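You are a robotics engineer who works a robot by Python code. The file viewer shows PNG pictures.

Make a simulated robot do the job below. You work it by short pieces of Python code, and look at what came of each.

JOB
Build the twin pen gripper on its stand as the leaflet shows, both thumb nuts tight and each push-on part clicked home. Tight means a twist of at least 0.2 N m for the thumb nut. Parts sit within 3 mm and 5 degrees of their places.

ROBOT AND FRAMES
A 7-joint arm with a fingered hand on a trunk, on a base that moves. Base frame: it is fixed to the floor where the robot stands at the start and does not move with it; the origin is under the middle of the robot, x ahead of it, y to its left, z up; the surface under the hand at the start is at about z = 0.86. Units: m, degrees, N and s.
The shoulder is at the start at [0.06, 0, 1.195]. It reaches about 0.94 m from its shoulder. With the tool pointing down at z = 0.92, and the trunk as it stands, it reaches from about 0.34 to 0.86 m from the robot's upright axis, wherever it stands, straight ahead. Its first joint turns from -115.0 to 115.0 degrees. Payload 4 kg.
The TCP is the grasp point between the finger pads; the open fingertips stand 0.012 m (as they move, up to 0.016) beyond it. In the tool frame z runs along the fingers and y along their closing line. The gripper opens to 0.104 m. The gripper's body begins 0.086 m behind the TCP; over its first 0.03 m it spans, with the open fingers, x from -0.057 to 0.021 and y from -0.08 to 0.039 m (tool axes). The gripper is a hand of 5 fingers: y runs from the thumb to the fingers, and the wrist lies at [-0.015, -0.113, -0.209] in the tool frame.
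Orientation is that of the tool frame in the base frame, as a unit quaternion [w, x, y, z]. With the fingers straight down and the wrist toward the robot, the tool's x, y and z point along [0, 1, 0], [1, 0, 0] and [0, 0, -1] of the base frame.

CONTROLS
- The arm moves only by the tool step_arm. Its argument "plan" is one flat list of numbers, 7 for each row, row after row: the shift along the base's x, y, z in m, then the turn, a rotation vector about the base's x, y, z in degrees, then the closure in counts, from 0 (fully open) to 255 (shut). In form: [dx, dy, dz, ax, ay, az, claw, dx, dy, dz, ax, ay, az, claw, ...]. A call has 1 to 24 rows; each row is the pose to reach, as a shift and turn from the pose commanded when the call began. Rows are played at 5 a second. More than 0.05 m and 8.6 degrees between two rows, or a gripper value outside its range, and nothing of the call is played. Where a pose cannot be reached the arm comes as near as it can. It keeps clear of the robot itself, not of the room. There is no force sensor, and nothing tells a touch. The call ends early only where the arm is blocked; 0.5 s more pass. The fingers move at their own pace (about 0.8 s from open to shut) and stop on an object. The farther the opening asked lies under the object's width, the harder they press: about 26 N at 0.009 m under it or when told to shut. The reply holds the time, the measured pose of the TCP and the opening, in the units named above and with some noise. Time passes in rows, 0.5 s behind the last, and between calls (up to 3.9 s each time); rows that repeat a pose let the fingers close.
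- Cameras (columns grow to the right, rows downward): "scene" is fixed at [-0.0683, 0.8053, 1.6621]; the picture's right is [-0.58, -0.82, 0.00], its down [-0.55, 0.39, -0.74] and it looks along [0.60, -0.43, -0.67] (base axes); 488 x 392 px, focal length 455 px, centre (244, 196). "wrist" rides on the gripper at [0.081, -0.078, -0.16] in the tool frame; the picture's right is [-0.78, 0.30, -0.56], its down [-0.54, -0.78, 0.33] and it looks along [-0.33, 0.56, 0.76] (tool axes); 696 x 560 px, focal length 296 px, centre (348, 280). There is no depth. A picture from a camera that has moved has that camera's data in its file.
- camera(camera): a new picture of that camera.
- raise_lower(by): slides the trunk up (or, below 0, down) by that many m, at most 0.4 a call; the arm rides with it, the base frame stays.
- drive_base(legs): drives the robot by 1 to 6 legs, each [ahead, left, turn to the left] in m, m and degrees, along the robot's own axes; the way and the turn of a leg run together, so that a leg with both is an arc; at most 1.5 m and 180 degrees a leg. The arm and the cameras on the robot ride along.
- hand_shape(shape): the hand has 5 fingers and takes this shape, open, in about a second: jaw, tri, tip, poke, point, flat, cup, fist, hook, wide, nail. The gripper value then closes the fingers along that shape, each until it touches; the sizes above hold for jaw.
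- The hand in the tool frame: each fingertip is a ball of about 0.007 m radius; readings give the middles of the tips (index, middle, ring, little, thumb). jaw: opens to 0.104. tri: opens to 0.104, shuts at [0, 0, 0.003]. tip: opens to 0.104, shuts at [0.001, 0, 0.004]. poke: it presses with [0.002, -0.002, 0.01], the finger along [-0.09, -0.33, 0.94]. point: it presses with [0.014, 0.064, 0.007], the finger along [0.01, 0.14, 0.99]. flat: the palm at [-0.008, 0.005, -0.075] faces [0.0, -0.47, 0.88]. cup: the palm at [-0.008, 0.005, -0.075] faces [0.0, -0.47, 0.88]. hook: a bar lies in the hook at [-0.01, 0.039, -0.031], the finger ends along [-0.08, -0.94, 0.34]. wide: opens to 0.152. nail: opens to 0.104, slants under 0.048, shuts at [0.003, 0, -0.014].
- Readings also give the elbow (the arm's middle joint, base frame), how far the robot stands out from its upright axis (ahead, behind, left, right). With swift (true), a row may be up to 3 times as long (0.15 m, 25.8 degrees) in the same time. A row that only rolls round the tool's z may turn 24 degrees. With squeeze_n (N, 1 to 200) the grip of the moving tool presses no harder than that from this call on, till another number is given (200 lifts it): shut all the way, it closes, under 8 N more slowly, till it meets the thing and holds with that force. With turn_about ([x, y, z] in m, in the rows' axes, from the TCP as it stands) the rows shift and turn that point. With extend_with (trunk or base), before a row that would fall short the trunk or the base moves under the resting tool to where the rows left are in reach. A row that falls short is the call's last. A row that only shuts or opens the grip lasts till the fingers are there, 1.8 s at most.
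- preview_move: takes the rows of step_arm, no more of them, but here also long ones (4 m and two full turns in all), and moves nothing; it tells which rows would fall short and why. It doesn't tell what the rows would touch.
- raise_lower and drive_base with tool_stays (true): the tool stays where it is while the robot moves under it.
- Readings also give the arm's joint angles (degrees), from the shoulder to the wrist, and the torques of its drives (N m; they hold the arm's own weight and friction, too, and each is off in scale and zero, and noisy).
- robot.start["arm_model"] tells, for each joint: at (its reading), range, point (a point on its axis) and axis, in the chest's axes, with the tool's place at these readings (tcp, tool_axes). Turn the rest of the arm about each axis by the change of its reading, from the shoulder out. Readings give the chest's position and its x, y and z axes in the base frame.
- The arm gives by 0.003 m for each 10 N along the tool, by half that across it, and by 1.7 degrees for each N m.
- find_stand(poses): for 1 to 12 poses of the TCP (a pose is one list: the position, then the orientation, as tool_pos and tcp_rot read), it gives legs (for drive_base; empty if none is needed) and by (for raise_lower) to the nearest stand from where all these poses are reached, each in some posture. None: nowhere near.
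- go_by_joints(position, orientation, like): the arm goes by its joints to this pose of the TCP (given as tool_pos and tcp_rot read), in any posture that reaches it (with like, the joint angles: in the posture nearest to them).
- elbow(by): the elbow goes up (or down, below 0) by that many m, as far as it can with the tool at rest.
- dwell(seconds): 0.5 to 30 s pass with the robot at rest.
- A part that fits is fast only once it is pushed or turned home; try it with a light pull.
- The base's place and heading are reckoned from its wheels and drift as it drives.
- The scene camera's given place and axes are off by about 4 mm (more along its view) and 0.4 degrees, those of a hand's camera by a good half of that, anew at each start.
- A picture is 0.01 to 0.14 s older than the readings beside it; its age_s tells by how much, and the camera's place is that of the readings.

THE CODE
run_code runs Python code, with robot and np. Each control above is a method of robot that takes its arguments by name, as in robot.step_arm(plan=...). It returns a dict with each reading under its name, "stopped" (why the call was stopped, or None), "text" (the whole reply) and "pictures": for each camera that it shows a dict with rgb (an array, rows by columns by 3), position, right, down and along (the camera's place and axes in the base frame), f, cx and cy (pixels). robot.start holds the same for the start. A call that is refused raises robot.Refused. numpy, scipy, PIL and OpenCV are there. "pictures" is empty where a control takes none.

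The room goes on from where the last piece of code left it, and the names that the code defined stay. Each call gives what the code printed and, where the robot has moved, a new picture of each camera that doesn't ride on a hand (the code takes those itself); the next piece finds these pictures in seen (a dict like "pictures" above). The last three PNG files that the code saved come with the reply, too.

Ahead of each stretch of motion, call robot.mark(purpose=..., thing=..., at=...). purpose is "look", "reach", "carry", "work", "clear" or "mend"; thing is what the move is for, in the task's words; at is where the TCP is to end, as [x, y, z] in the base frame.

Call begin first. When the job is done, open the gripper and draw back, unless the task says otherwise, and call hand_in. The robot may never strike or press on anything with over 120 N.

Request:
begin()

```text
The code runs in /workdir/runs/start0.
time_s: 0.0
tool_pos: [0.4635, 0.1258, 1.161]
tcp_rot: [-0.001, 0.707, 0.707, 0.0]
width: 0.1038
shape: jaw
fingertips: [[0.0056, 0.0578, 0.0028], [-0.0111, 0.0591, 0.0043], [-0.0274, 0.0595, 0.0008], [-0.0434, 0.0568, -0.0188], [-0.0002, -0.0592, 0.0023]]
joint angles: [-12.5, 1.0, 8.5, 118.9, -27.8, 27.8, 42.0]
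joint torques: [0.32, -8.44, -0.2, -7.72, -0.3, -0.68, -0.07]
elbow: [0.0669, 0.0007, 1.5455]
trunk travel left (down, up): [-0.775, 0.215]
robot x, y, heading: [0.0004, 0.0022, 0.2]
stands out: [0.54, 0.276, 0.276, 0.276]
chest position: [0.0005, 0.0013, 1.1944]
chest axes: [[1.0, 0.0, -0.0007], [0.0, 1.0, -0.0009], [0.0007, 0.0009, 1.0]]
at 0 s; pictures: scene
```

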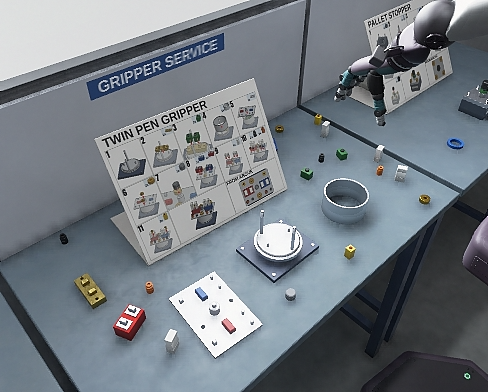

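```python
from PIL import Image
import json
print(robot.start.keys())
print(robot.start['arm_model'])
r=robot.camera(camera='wrist')
print(r['text'])
p=r['pictures']['wrist']
print({k:v for k,v in p.items() if k!='rgb'})
Image.fromarray(p['rgb']).resize((1392,1120),Image.LANCZOS).save('w0.png')
s=robot.start['pictures']['scene']
print({k:v for k,v in s.items() if k!='rgb'})
Image.fromarray(s['rgb']).resize((488*3,392*3),Image.LANCZOS).save('s0.png')
```

```text
dict_keys(['stopped', 'text', 'time_s', 'tool_pos', 'tcp_rot', 'width', 'shape', 'fingertips', 'joint angles', 'joint torques', 'elbow', 'trunk travel left (down, up)', 'robot x, y, heading', 'stands out', 'chest position', 'chest axes', 'pictures', 'arm_model'])
{'at': [-12.48, 1.01, 8.54, 118.85, -27.83, 27.82, 42.0], 'range': [[-112.0, 112.0], [-18.0, 155.0], [-147.0, 147.0], [2.0, 152.0], [-164.0, 164.0], [-115.0, 115.0], [-172.0, 172.0]], 'point': [[0.0592, -0.001, -0.0998], [0.0591, -0.0011, 0.0002], [0.0609, -0.0008, 0.1051], [0.0649, -0.0001, 0.3501], [0.1555, 0.035, 0.2945], [0.3482, 0.1094, 0.1762], [0.3904, 0.1095, 0.1204]], 'axis': [[0.0007, 0.0009, -1.0], [-0.2161, 0.9764, 0.0007], [0.0164, 0.0029, 0.9999], [-0.3587, 0.9335, 0.0032], [0.8096, 0.3127, -0.4968], [-0.5341, 0.7436, -0.4023], [0.6023, 0.0008, -0.7982]], 'slides': [False, False, False, False, False, False, False], 'tcp': [0.4618, 0.1246, -0.0329], 'tool_axes': [[0.0, 1.0, 0.001], [1.0, 0.0, 0.0007], [0.0007, 0.001, -1.0]]}
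taken
{'position': array([0.3855, 0.2079, 1.3211]), 'right': array([ 0.2945, -0.777 ,  0.5564]), 'down': array([-0.7773, -0.5335, -0.3335]), 'along': array([ 0.556 , -0.3343, -0.761 ]), 'f': 295.8, 'cx': 348.0, 'cy': 280.0, 'age_s': 0.024}
{'position': array([-0.0683,  0.8053,  1.6621]), 'right': array([-0.5754, -0.8178,  0.    ]), 'down': array([-0.5503,  0.3872, -0.7398]), 'along': array([ 0.605 , -0.4257, -0.6728]), 'f': 454.6, 'cx': 244.0, 'cy': 196.0, 'age_s': 0.076}
at 0 s; pictures: w0.png, s0.png
```

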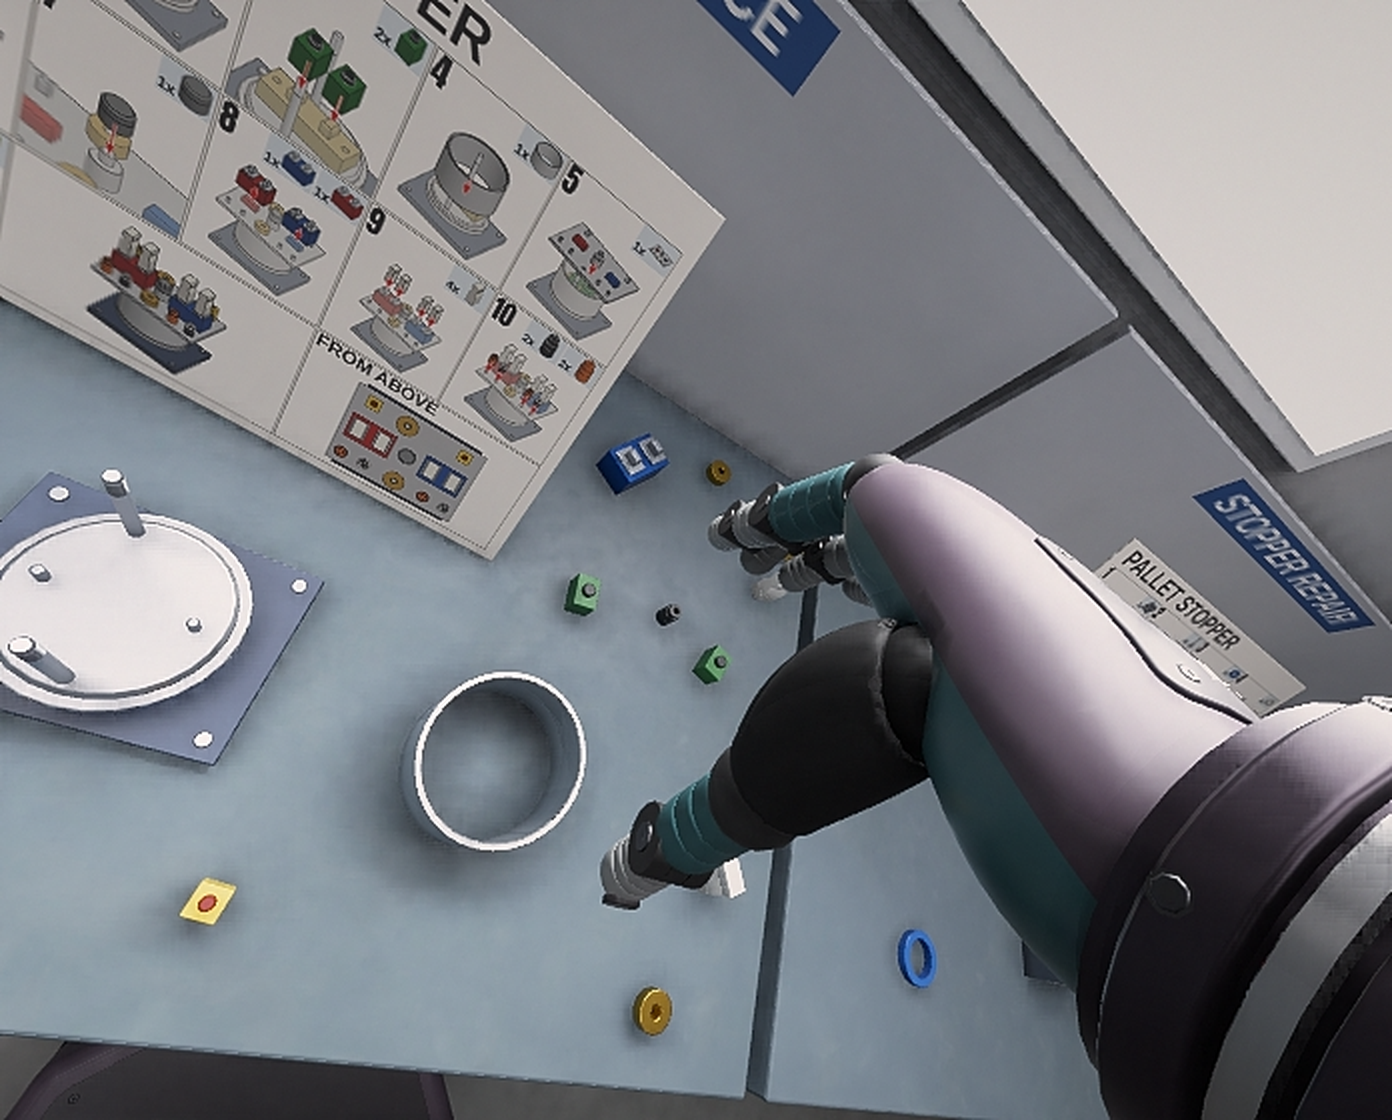

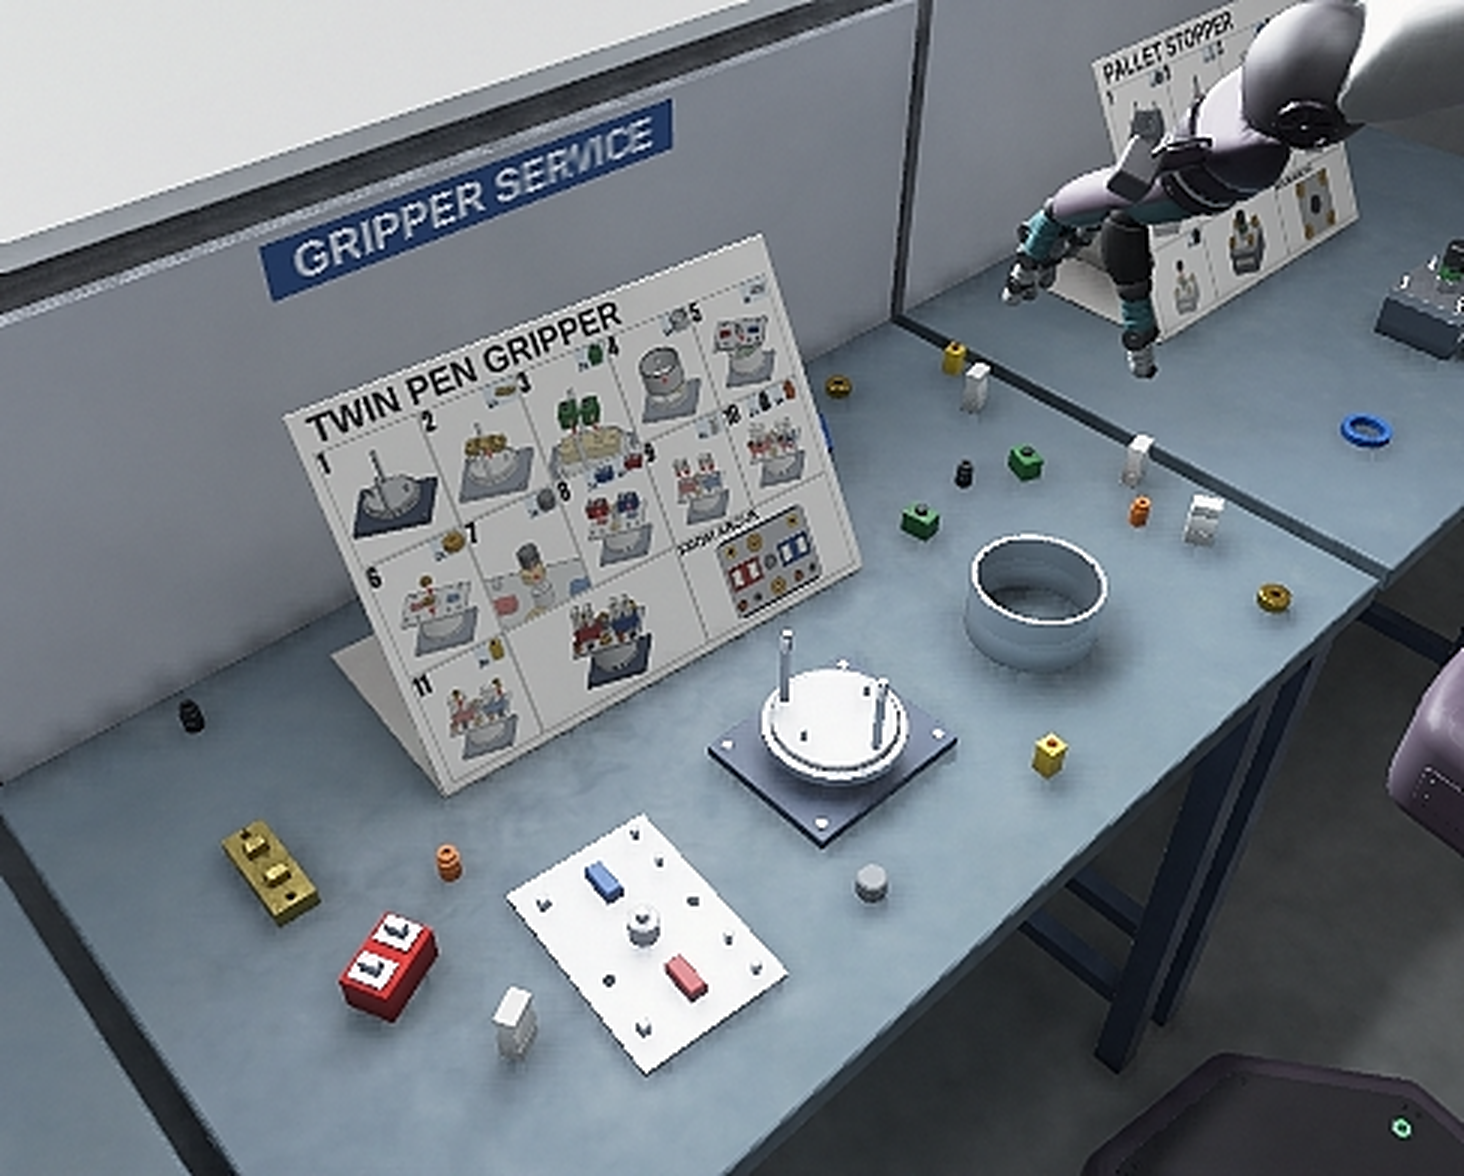

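```python
import cv2
from scipy.spatial.transform import Rotation as Rot
np.set_printoptions(precision=4,suppress=True,linewidth=160)
def ray(p,u,v):
    d=p['along']+p['right']*(u-p['cx'])/p['f']+p['down']*(v-p['cy'])/p['f']
    return np.array(p['position']),d/np.linalg.norm(d)
def onz(p,u,v,z):
    o,d=ray(p,u,v); return o+d*(z-o[2])/d[2]
def proj(p,X):
    d=np.asarray(X,float)-p['position']
    z=d@p['along']
    return np.stack([p['cx']+p['f']*(d@p['right'])/z,p['cy']+p['f']*(d@p['down'])/z],-1)
def tri(*obs):
    A=np.zeros((3,3));b=np.zeros(3)
    for p,u,v in obs:
        o,d=ray(p,u,v);M=np.eye(3)-np.outer(d,d);A+=M;b+=M@o
    X=np.linalg.solve(A,b)
    return X,[np.round(proj(p,X)-[u,v],1) for p,u,v in obs]
def snap(cam='wrist',n=4):
    ps=[robot.camera(camera=cam)['pictures'][cam] for i in range(n)]
    p=dict(ps[-1]); p['rgb']=np.mean([q['rgb'].astype(float) for q in ps],0).round().astype(np.uint8)
    for k in ['position','right','down','along']: p[k]=np.mean([q[k] for q in ps],0)
    return p
def crop(p,u0,v0,u1,v1,name,s=4,gain=1):
    im=Image.fromarray(np.clip(p['rgb'].astype(float)*gain,0,255).astype(np.uint8)).crop((u0,v0,u1,v1)).resize((int((u1-u0)*s),int((v1-v0)*s)),Image.BICUBIC); im.save(name)
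S0=snap('scene',8); W0=snap('wrist',8)
r=robot.camera(camera='scene'); print(r['text'], r.keys())
pts={'sign BL':(446,797),'sign BR':(861,570),'stand c':(835,760),'plate':(645,940),'ring':(1035,640),'brass':(272,885),'red':(388,980),'whiteL':(515,1045),'orangeL':(449,872),'blackL':(191,725),'cap':(871,892),'yel1':(1050,765),'nut1':(1274,602),'nut2':(838,390),'green1':(920,528),'green2':(1025,470),'black2':(963,480),'yel2':(954,368),'white2':(976,403),'white3':(1137,476),'white4':(1203,533),'orange2':(1140,520),'edge1':(730,1170),'edge2':(1378,578),'back1':(0,795),'back2':(895,322)}
for k,(u,v) in pts.items(): print(k,onz(S0,u/3,v/3,0.86))
crop(S0,90,70,300,270,'s1.png',6)
crop(W0,0,0,370,290,'w1.png',4,1.3)
```

```text
taken dict_keys(['stopped', 'text', 'taken', 'pictures'])
sign BL [0.586  0.6065 0.86  ]
sign BR [0.6065 0.1906 0.86  ]
stand c [0.447  0.3461 0.86  ]
plate [0.3957 0.5512 0.86  ]
ring [0.4537 0.1272 0.86  ]
brass [0.585  0.7423 0.86  ]
red [0.4679 0.7074 0.86  ]
whiteL [0.3779 0.6608 0.86  ]
orangeL [0.5232 0.6352 0.86  ]
blackL [0.7669 0.7383 0.86  ]
cap [0.3374 0.4005 0.86  ]
yel1 [0.3484 0.2147 0.86  ]
nut1 [ 0.3687 -0.075   0.86  ]
nut2 [0.8399 0.0315 0.86  ]
green1 [0.6206 0.1094 0.86  ]
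green2 [ 0.6287 -0.0312  0.86  ]
black2 [0.6514 0.0284 0.86  ]
yel2 [ 0.8014 -0.0951  0.86  ]
white2 [ 0.7398 -0.0698  0.86  ]
white3 [ 0.5599 -0.1125  0.86  ]
white4 [ 0.4662 -0.0976  0.86  ]
orange2 [ 0.5123 -0.0646  0.86  ]
edge1 [0.2327 0.5949 0.86  ]
edge2 [ 0.3361 -0.1753  0.86  ]
back1 [0.78   0.8789 0.86  ]
back2 [ 0.9084 -0.1037  0.86  ]
at 0 s; pictures: s1.png, w1.png
```

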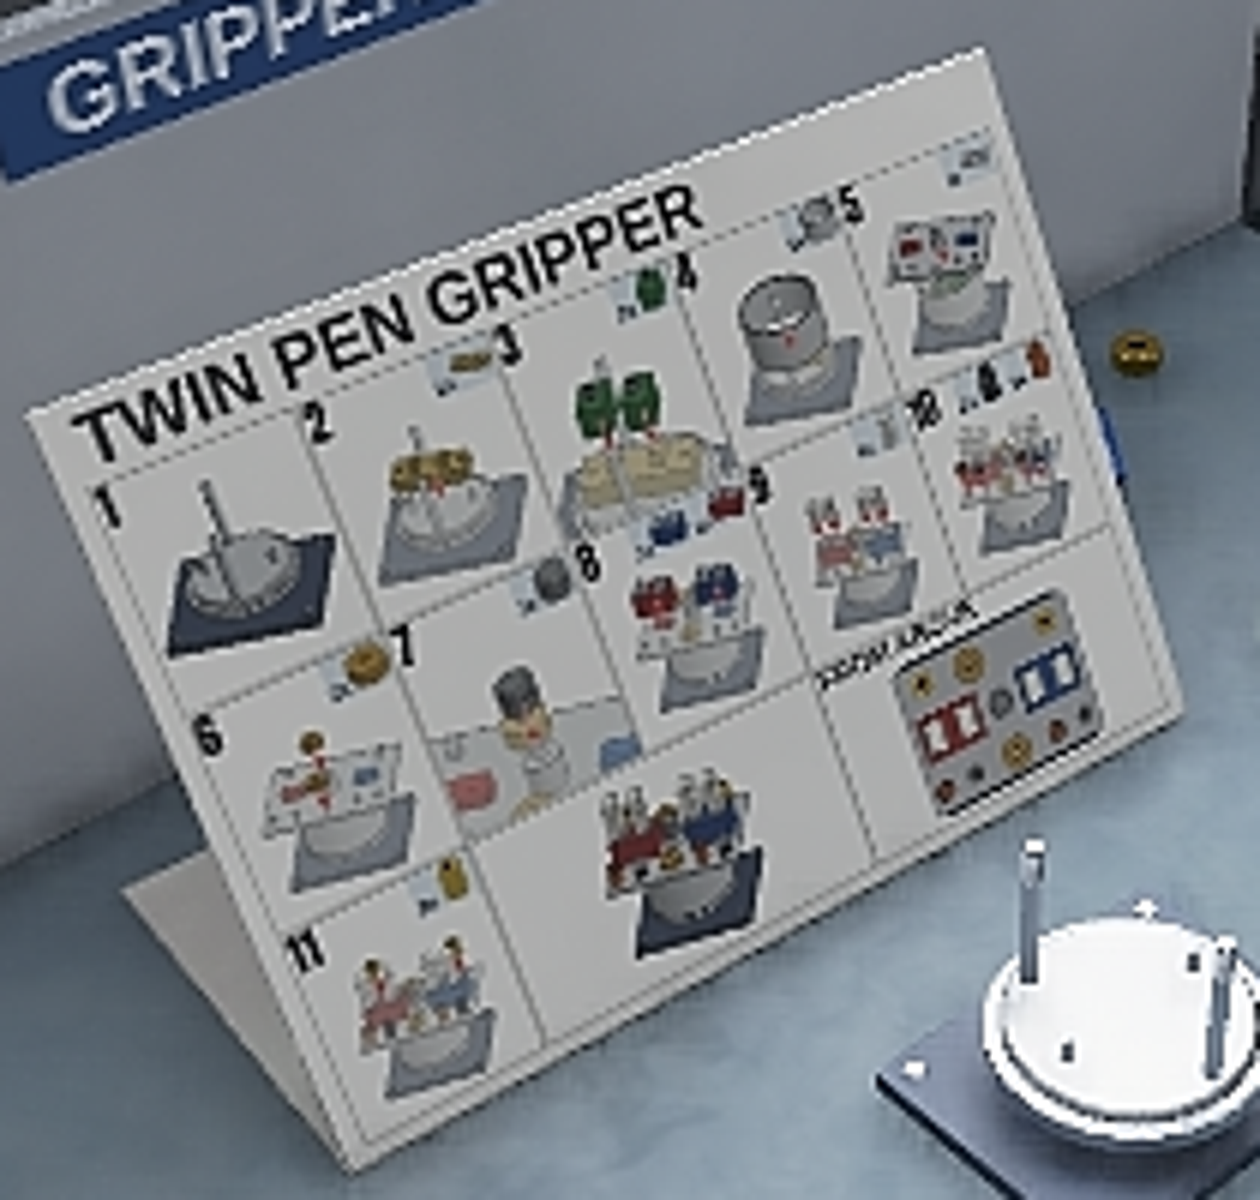

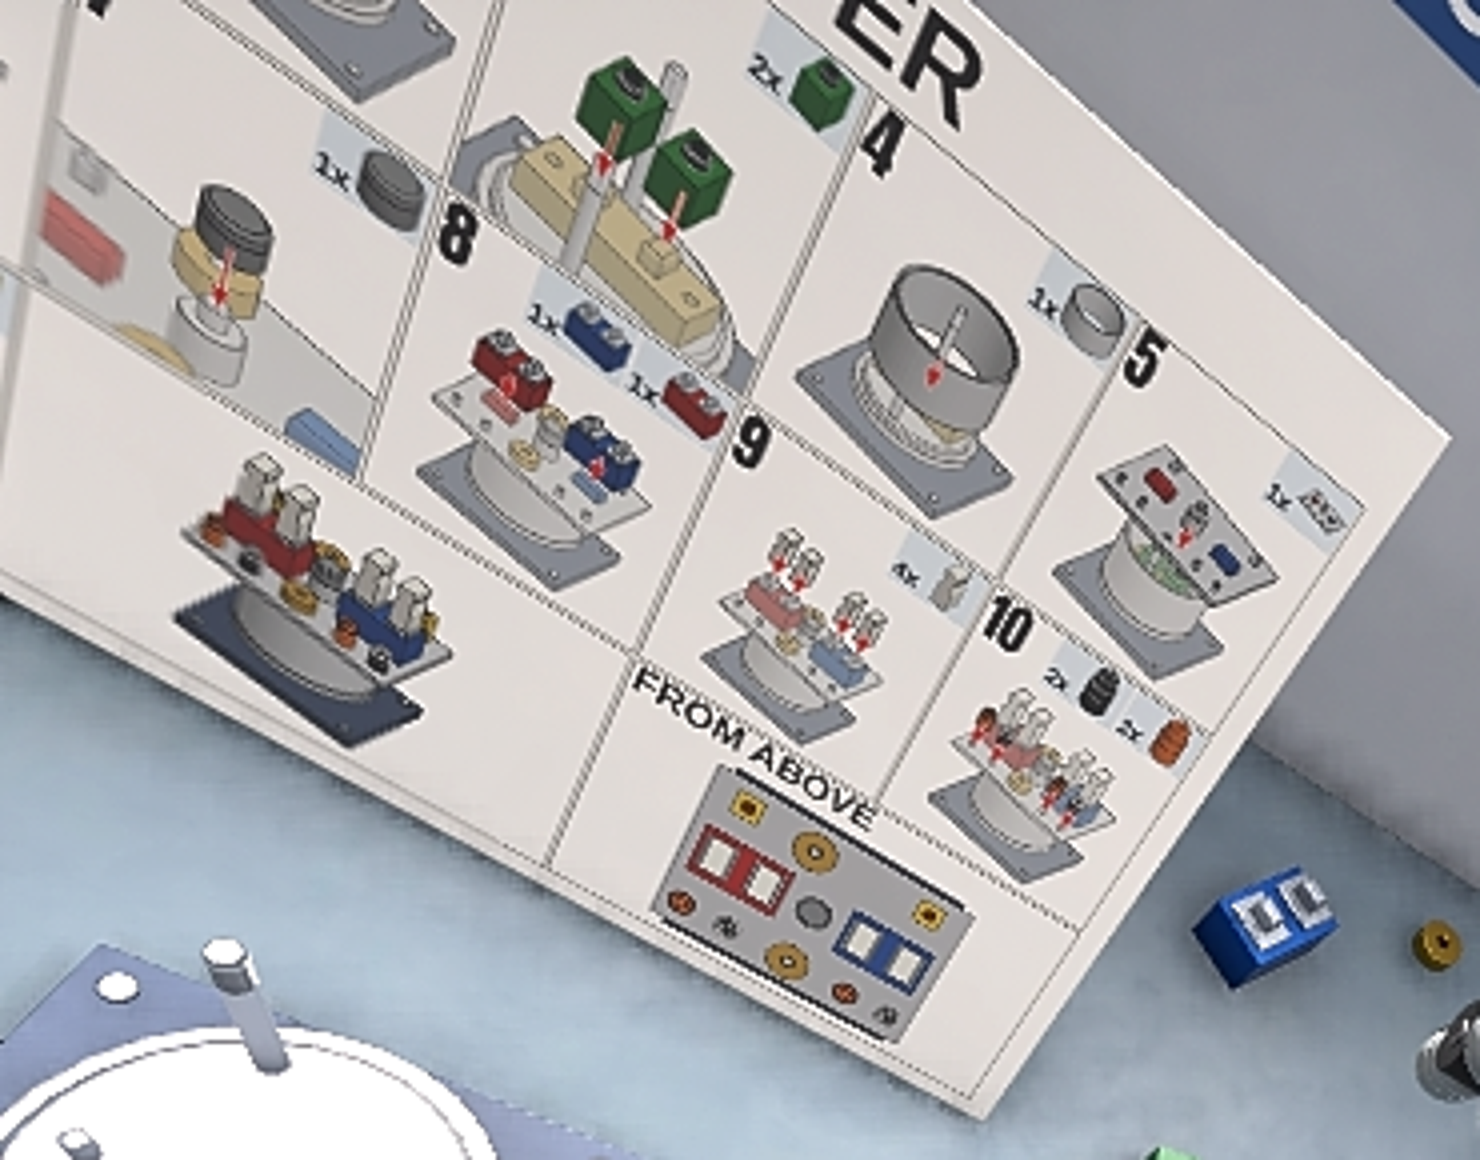

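```python
import time
ps=[robot.camera(camera='wrist')['pictures']['wrist'] for i in range(5)]
for q in ps: print(q['position'],q['along'],q['right'],q['age_s'])
print(np.std([q['rgb'].astype(float) for q in ps],0).mean())
def T(s,w): return tri((S0,s[0]/3,s[1]/3),(W0,w[0]/2,w[1]/2))
for k,s,w in [('signTR',(762,235),(724,218)),('signBR',(861,570),(492,559)),('studfar',(787,632),(113,477)),('studnear',(883,682),(22,647)),('screwR',(938,734),(203,740)),('screwFR',(843,664),(299,586)),('screwFL',(727,745),(58,493)),('pinL',(803,732),(38,570)),('pinR',(867,687),(194,624)),('ringtop',(1038,579),(500,761)),('yel1',(1051,743),(207,903)),('nut1',(1274,595),(654,1012)),('nut2',(838,384),(720,470)),('g1',(921,510),(590,590)),('g2',(1026,452),(720,661)),('blk',(964,464),(675,610)),('corner',(1378,578),(745,1097))]:
    print(k,*T(s,w))
for k,(u,v) in dict(a=(507,894),b=(643,815),c=(787,975),d=(646,1074)).items(): print(k,onz(S0,u/3,v/3,0.864))
print(onz(W0,632/2,468/2,0.875))
crop(S0,225,195,330,290,'s1.png',10)
crop(S0,60,255,275,365,'s2.png',7)
crop(W0,0,220,180,400,'w1.png',7)
```

```text
[0.3855 0.2079 1.3211] [ 0.556  -0.3343 -0.761 ] [ 0.2945 -0.777   0.5564] 0.024
[0.3855 0.2079 1.3211] [ 0.556  -0.3343 -0.761 ] [ 0.2945 -0.777   0.5564] 0.024
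[0.3855 0.2079 1.3211] [ 0.556  -0.3343 -0.761 ] [ 0.2945 -0.777   0.5564] 0.024
[0.3855 0.2079 1.3211] [ 0.556  -0.3343 -0.761 ] [ 0.2945 -0.777   0.5564] 0.024
[0.3855 0.2079 1.3211] [ 0.556  -0.3343 -0.761 ] [ 0.2945 -0.777   0.5564] 0.024
3.9983980191832256
signTR [0.7708 0.1844 1.1144] [array([-0.1, -0.7]), array([-1.,  1.])]
signBR [0.618  0.1763 0.842 ] [array([1. , 0.7]), array([ 0.3, -1.9])]
studfar [0.4962 0.3549 0.9597] [array([1.3, 1. ]), array([ 0.6, -3.7])]
studnear [0.4158 0.3287 0.9598] [array([1.9, 0.9]), array([ 0.5, -5.2])]
screwR [0.4153 0.263  0.8628] [array([2.1, 0.7]), array([ 0. , -4.5])]
screwFR [0.5194 0.2757 0.8605] [array([1.5, 0.9]), array([ 0.3, -3.2])]
screwFL [0.5018 0.4055 0.8622] [array([1.2, 0.8]), array([ 0.4, -2.9])]
pinL [0.4544 0.3691 0.8976] [array([1.4, 0.8]), array([ 0.4, -3.4])]
pinR [0.4633 0.2996 0.8963] [array([1.5, 0.8]), array([ 0.3, -3.5])]
ringtop [0.4664 0.1119 0.9098] [array([2.8, 0.5]), array([-0.9, -5.3])]
yel1 [0.3473 0.2113 0.8829] [array([2.7, 0.4]), array([-0.5, -6. ])]
nut1 [ 0.3646 -0.0754  0.8744] [array([ 2.9, -1. ]), array([-3.2, -4.8])]
nut2 [0.8632 0.0106 0.8449] [array([0.3, 0.4]), array([ 0.4, -0.7])]
g1 [0.6318 0.0938 0.8636] [array([1.4, 0.8]), array([ 0.2, -2.6])]
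g2 [ 0.6418 -0.0527  0.8622] [array([2. , 0.6]), array([-0.4, -3. ])]
blk [0.6643 0.0091 0.8597] [array([1.6, 0.8]), array([ 0.1, -2.7])]
corner [ 0.3327 -0.1785  0.8658] [array([ 2.5, -1.4]), array([-3.7, -4.1])]
a [0.4802 0.6113 0.864 ]
b [0.4842 0.4966 0.864 ]
c [0.3165 0.4899 0.864 ]
d [0.3111 0.604  0.864 ]
[0.7595 0.1109 0.875 ]
at 0 s; pictures: s1.png, s2.png, w1.png
```

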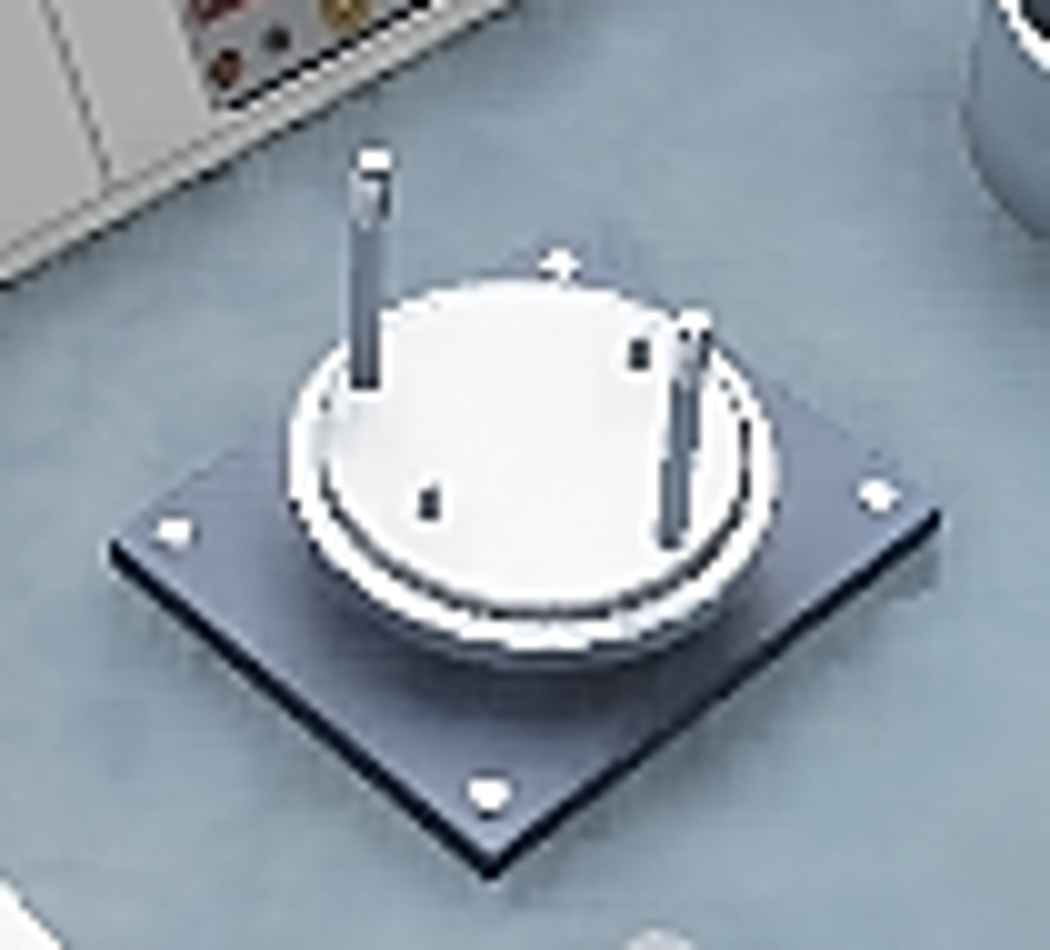

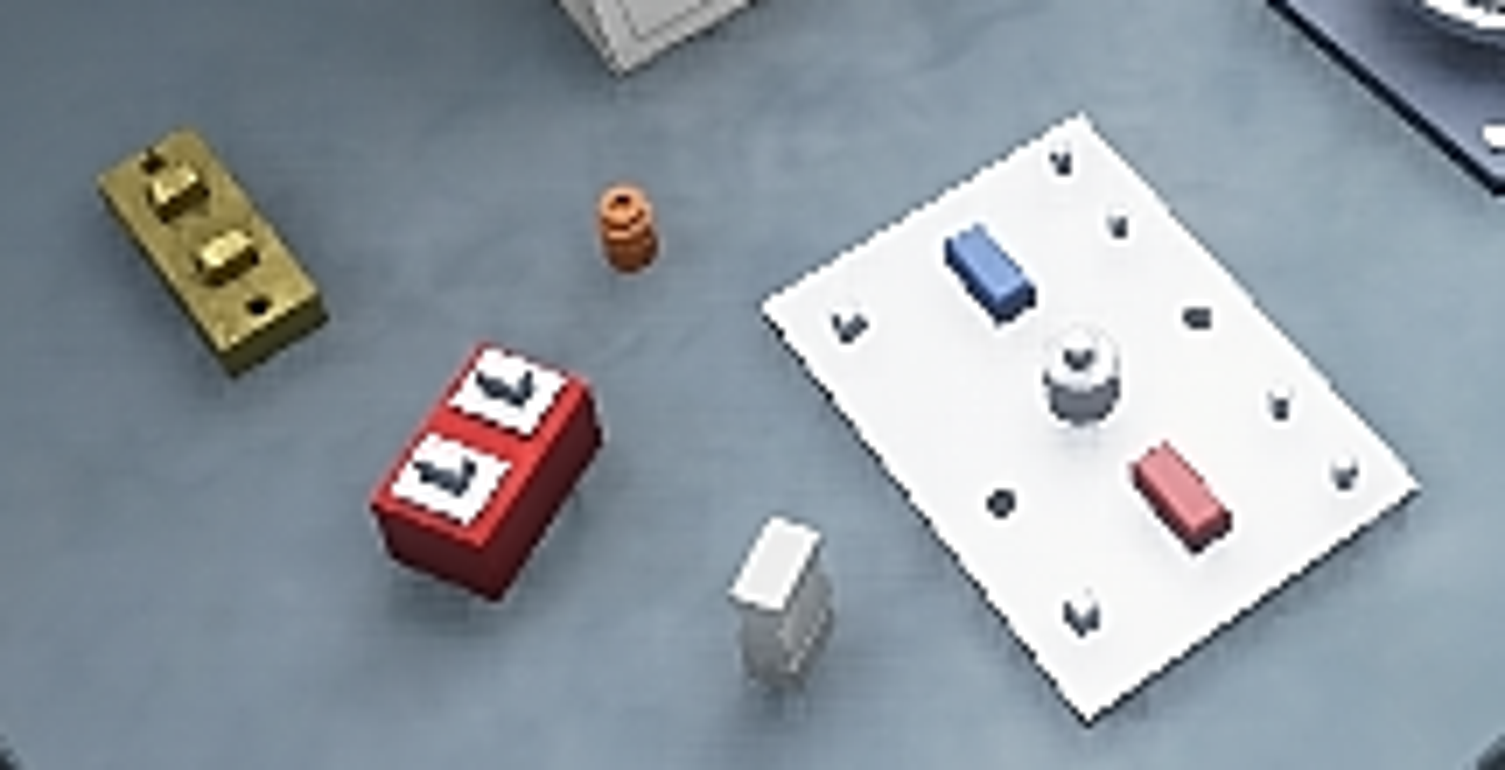

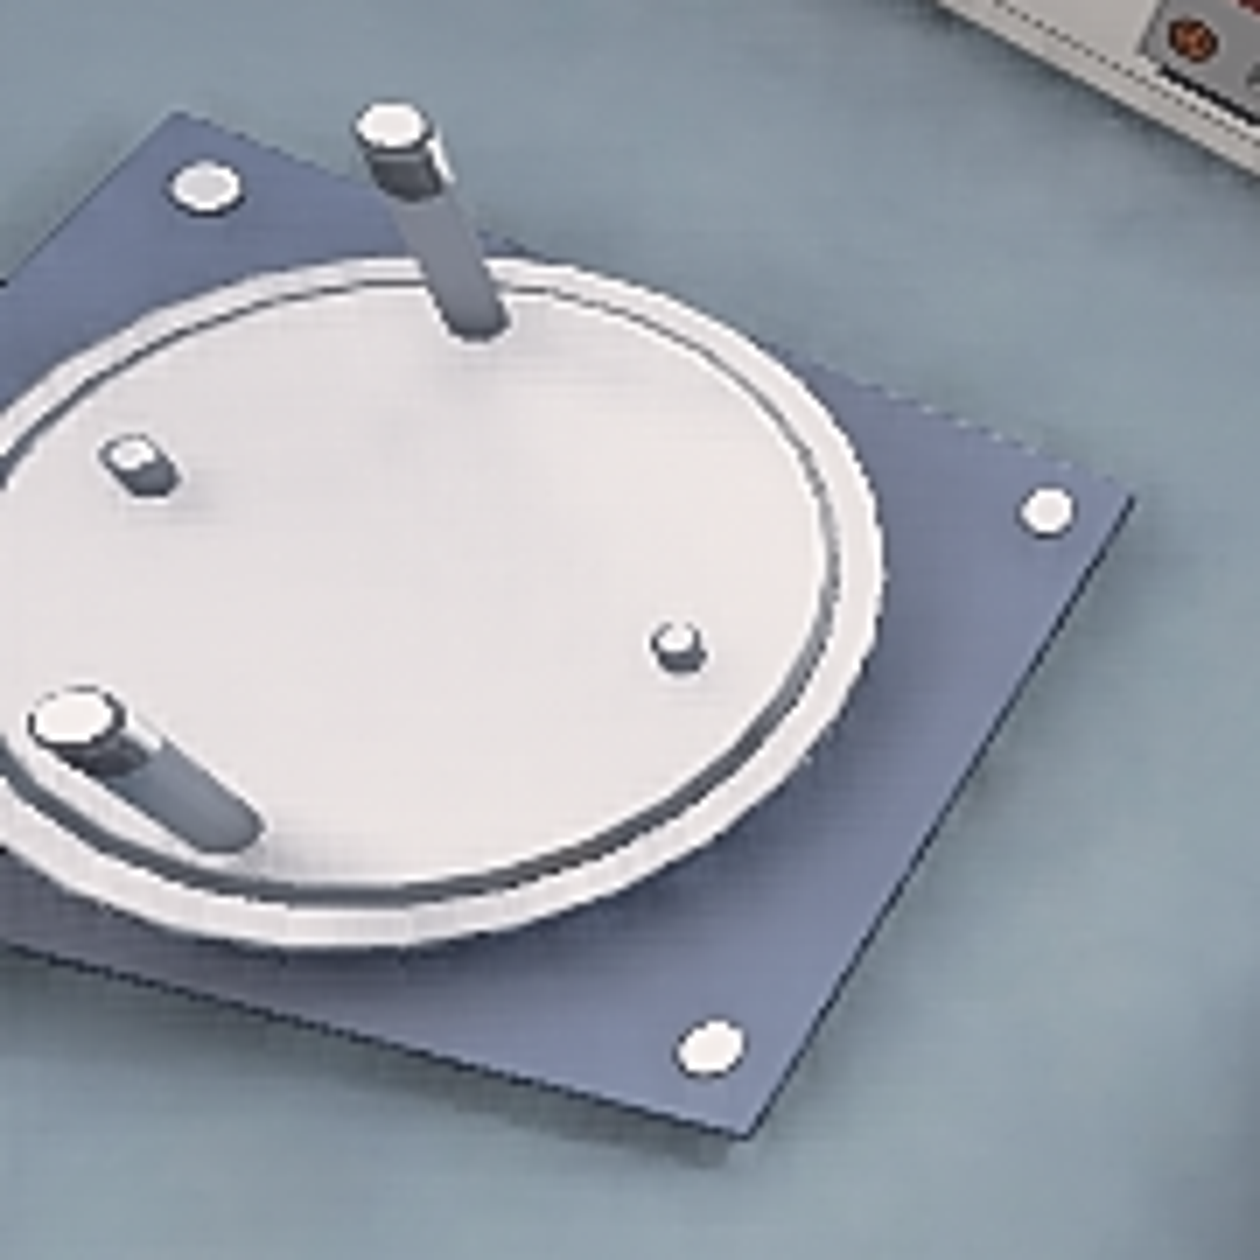

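```python
R0=np.array([[0,1,0],[1,0,0],[0,0,-1.]])
def RZ(d): return Rot.from_euler('z',d,degrees=True).as_matrix()
def Ry(psi): return RZ(psi)@R0
def q2R(q): return Rot.from_quat([q[1],q[2],q[3],q[0]]).as_matrix()
def R2q(R):
    x,y,z,w=Rot.from_matrix(R).as_quat(); return [w,x,y,z]
def yaw(R): return np.degrees(np.arctan2(R[1,1],R[0,1]))
def pose(p,psi): return list(map(float,p))+list(map(float,R2q(Ry(psi))))
print(repr(W0['position']),robot.start['tool_pos'],robot.start['tcp_rot'])
print([float(x) for x in W0['position']],[float(x) for x in W0['along']])
Rs=q2R(robot.start['tcp_rot'])
print(Rs.T@(W0['position']-robot.start['tool_pos']),Rs.T@W0['right'],Rs.T@W0['down'],Rs.T@W0['along'])
o,d=ray(S0,1392/3,790/3); print('trunk',o+d*(0-o[1])/d[1],o+d*(0.08-o[1])/d[1])
P=[pose([0.595,0.735,0.87],3),pose([0.855,0.015,0.865],-15),pose([0.456,0.34,0.9],97),pose([0.456,0.34,0.9],-83),pose([0.337,0.40,0.87],30),pose([0.755,-0.085,0.88],-20),pose([0.378,0.66,0.88],30),pose([0.416,0.33,0.95],-90),pose([0.416,0.33,0.95],90)]
print(robot.find_stand(poses=P)['text'])
print(robot.find_stand(poses=P+[pose([0.78,0.73,0.87],35),pose([0.82,-0.11,0.87],-25)])['text'])
for k,(u,v) in dict(a=(97,180),b=(190,127),c=(322,287),d=(228,348)).items(): print('brass',k,onz(S0,60+u/7,255+v/7,0.874))
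for k,(u,v) in dict(a=(480,343),b=(587,378),c=(478,545),d=(370,503)).items(): print('red',k,onz(S0,60+u/7,255+v/7,0.885))
o,d=ray(S0,283/3,415/3); print('TL',o+d*(1.118-o[2])/d[2])
```

```text
array([0.3855, 0.2079, 1.3211]) [0.4635, 0.1258, 1.161] [-0.001, 0.707, 0.707, 0.0]
[0.3855, 0.2079, 1.3210999999999997] [0.556, -0.33429999999999993, -0.761]
[ 0.0823 -0.0782 -0.1599] [-0.7762  0.2937 -0.5579] [-0.534  -0.7768  0.3338] [-0.3354  0.5571  0.7597]
trunk [0.1899 0.     0.8376] [0.1643 0.08   0.9195]
legs: [[0.15, 0.15, 0.0]]
by: -0.3
legs: [[0.225, 0.225, 0.0], [0.0, 0.0, 15.0]]
by: 0.2
brass a [0.6295 0.7592 0.874 ]
brass b [0.6327 0.7285 0.874 ]
brass c [0.5529 0.7183 0.874 ]
brass d [0.5485 0.749  0.874 ]
red a [0.4998 0.6899 0.885 ]
red b [0.4714 0.6699 0.885 ]
red c [0.44   0.7177 0.885 ]
red d [0.4691 0.7366 0.885 ]
TL [0.7439 0.6121 1.118 ]
at 0 s; pictures: scene
```

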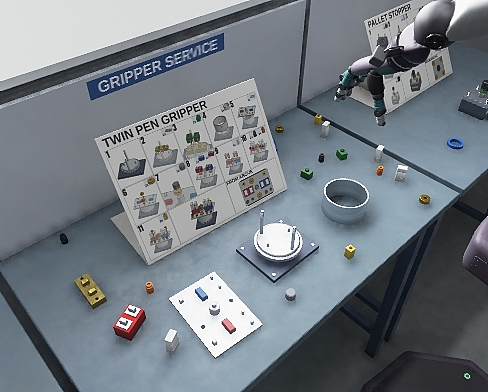

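```python
from scipy.optimize import least_squares
AM=robot.start['arm_model']; q0=np.array(AM['at']); PT=np.array(AM['point']); AX=np.array(AM['axis']); AX=AX/np.linalg.norm(AX,axis=1)[:,None]; RG=np.array(AM['range'])
def fk(q,full=False):
    R=np.eye(3);t=np.zeros(3);pts=[];axs=[]
    for i in range(7):
        pts.append(R@PT[i]+t);axs.append(R@AX[i])
        Ri=Rot.from_rotvec(AX[i]*np.radians(q[i]-q0[i])).as_matrix()
        t=R@(PT[i]-Ri@PT[i])+t; R=R@Ri
    p=R@np.array(AM['tcp'])+t; Rt=R@np.array(AM['tool_axes']).T
    return (p,Rt,np.array(pts),np.array(axs)) if full else (p,Rt)
def ik(p,R,chest,qs=None,head=0):
    qs=q0 if qs is None else np.array(qs,float)
    Rh=RZ(head); pl=Rh.T@(np.array(p)-chest); Rl=Rh.T@R
    def f(q):
        a,b=fk(q); return np.r_[(a-pl)*1000,np.degrees(Rot.from_matrix(b@Rl.T).as_rotvec())*3,(q-qs)*0.003]
    s=least_squares(f,np.clip(qs,RG[:,0]+1,RG[:,1]-1),bounds=(RG[:,0],RG[:,1]))
    return s.x,np.linalg.norm(s.fun[:6])
ch=np.array([0.04,0.2,1.195])
for n,p,ps in [('brass',[0.595,0.735,0.87],7),('nut2',[0.855,0.015,0.865],-15),('st',[0.456,0.34,0.9],97),('st',[0.456,0.34,0.9],-83),('st',[0.456,0.34,0.9],7),('cap',[0.337,0.4,0.87],30),('n',[0.416,0.33,0.95],-90),('n',[0.416,0.33,0.95],120),('red',[0.47,0.70,0.875],30),('plate',[0.4,0.55,0.875],90)]:
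    q,e=ik(p,Ry(ps),ch); print(n,ps,q.round(0),round(e,1),(fk(q,1)[2][3]+ch).round(2))
# where the leaflet lands in the hand camera for candidate poses
CP=np.array([0.081,-0.078,-0.16]); CR=np.stack([Rs.T@W0['right'],Rs.T@W0['down'],Rs.T@W0['along']],1)
def vcam(p,R):
    M=R@CR; return dict(position=np.array(p)+R@CP,right=M[:,0],down=M[:,1],along=M[:,2],f=295.8,cx=348.,cy=280.)
SG=np.array([[0.592,0.60,0.86],[0.612,0.182,0.86],[0.767,0.188,1.116],[0.747,0.606,1.116]])
for p,ps in [([0.5,0.33,1.16],0),([0.53,0.33,1.06],10),([0.55,0.40,1.05],20),([0.55,0.45,1.05],10),([0.55,0.45,1.05],30)]:
    c=vcam(p,Ry(ps)); print(p,ps,proj(c,SG).round(0).tolist(),proj(c,[0.456,0.34,0.89]).round(0))
```

```text
brass 7 [-55.  78.  -5.  45. -38.  37.  74.] 0.0 [0.3  0.48 1.27]
nut2 -15 [ 19.  86.  16.  31. -24.  28.  10.] 0.0 [0.43 0.09 1.22]
st 97 [  -9.   47.   -5.  111. -115.  -46.   31.] 0.0 [0.35 0.24 1.43]
st -83 [-55.  52. -22. 106. -19.  47. 137.] 0.0 [0.26 0.42 1.41]
st 7 [-43.  44. -19. 132.   5. -28.  21.] 0.0 [0.28 0.36 1.45]
cap 30 [-49.  50.  -7. 142.   6. -47.  10.] 0.0 [0.27 0.4  1.42]
n -90 [-53.  41. -17. 112. -21.  54. 144.] 0.0 [0.23 0.38 1.46]
n 120 [ 43.  66.  65. 112. -31.  49. -87.] 0.0 [ 0.33 -0.02  1.34]
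red 30 [-71.  63. -21.  83. -24.   5.  60.] 0.0 [0.2  0.49 1.35]
plate 90 [-24.  53.  15. 108. -88. -19.  33.] 0.0 [0.35 0.31 1.41]
[0.5, 0.33, 1.16] 0 [[73.0, 218.0], [335.0, 351.0], [461.0, 223.0], [163.0, -35.0]] [208. 404.]
[0.53, 0.33, 1.06] 10 [[87.0, 171.0], [365.0, 380.0], [556.0, 236.0], [243.0, -144.0]] [200. 427.]
[0.55, 0.4, 1.05] 20 [[162.0, 213.0], [393.0, 451.0], [622.0, 336.0], [361.0, -28.0]] [228. 492.]
[0.55, 0.45, 1.05] 10 [[168.0, 255.0], [421.0, 439.0], [624.0, 316.0], [355.0, -11.0]] [291. 516.]
[0.55, 0.45, 1.05] 30 [[216.0, 243.0], [403.0, 515.0], [669.0, 434.0], [434.0, 61.0]] [237. 538.]
at 0 s; pictures: none, as the robot has not moved
```

```python
robot.mark(purpose='look',thing='leaflet and stand',at=[0.503,0.326,1.161])
r=robot.drive_base(legs=[[0.04,0.2,0]])
print(r['text'])
W1=snap('wrist',8)
print({k:v for k,v in W1.items() if k!='rgb'})
crop(W1,0,0,696,560,'w1.png',2)
crop(W1,60,0,480,360,'w2.png',3.6,1.15)
crop(W1,130,320,310,490,'w3.png',7)
```

```text
time_s: 2.0
tool_pos: [0.5028, 0.3278, 1.1611]
tcp_rot: [0.0, 0.708, 0.706, -0.001]
width: 0.1038
shape: jaw
fingertips: [[0.0056, 0.0578, 0.0028], [-0.0111, 0.0591, 0.0043], [-0.0274, 0.0595, 0.0008], [-0.0434, 0.0568, -0.0188], [-0.0002, -0.0592, 0.0023]]
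joint angles: [-12.5, 1.0, 8.6, 118.8, -27.9, 28.0, 42.1]
joint torques: [0.27, -8.37, -0.26, -7.78, -0.29, -0.66, -0.09]
elbow: [0.1062, 0.2027, 1.5458]
trunk travel left (down, up): [-0.775, 0.215]
robot x, y, heading: [0.039, 0.1981, -0.3]
stands out: [0.54, 0.276, 0.276, 0.276]
chest position: [0.0389, 0.2028, 1.1954]
chest axes: [[1.0, -0.0041, -0.0008], [0.0041, 1.0, -0.0011], [0.0008, 0.0011, 1.0]]
{'position': array([0.4248, 0.4086, 1.322 ]), 'right': array([ 0.2947, -0.7756,  0.5582]), 'down': array([-0.7788, -0.5334, -0.33  ]), 'along': array([ 0.5538, -0.3374, -0.7612]), 'f': 295.8, 'cx': 348.0, 'cy': 280.0, 'age_s': 0.026}
at 2 s; pictures: scene, w1.png, w2.png, w3.png
```

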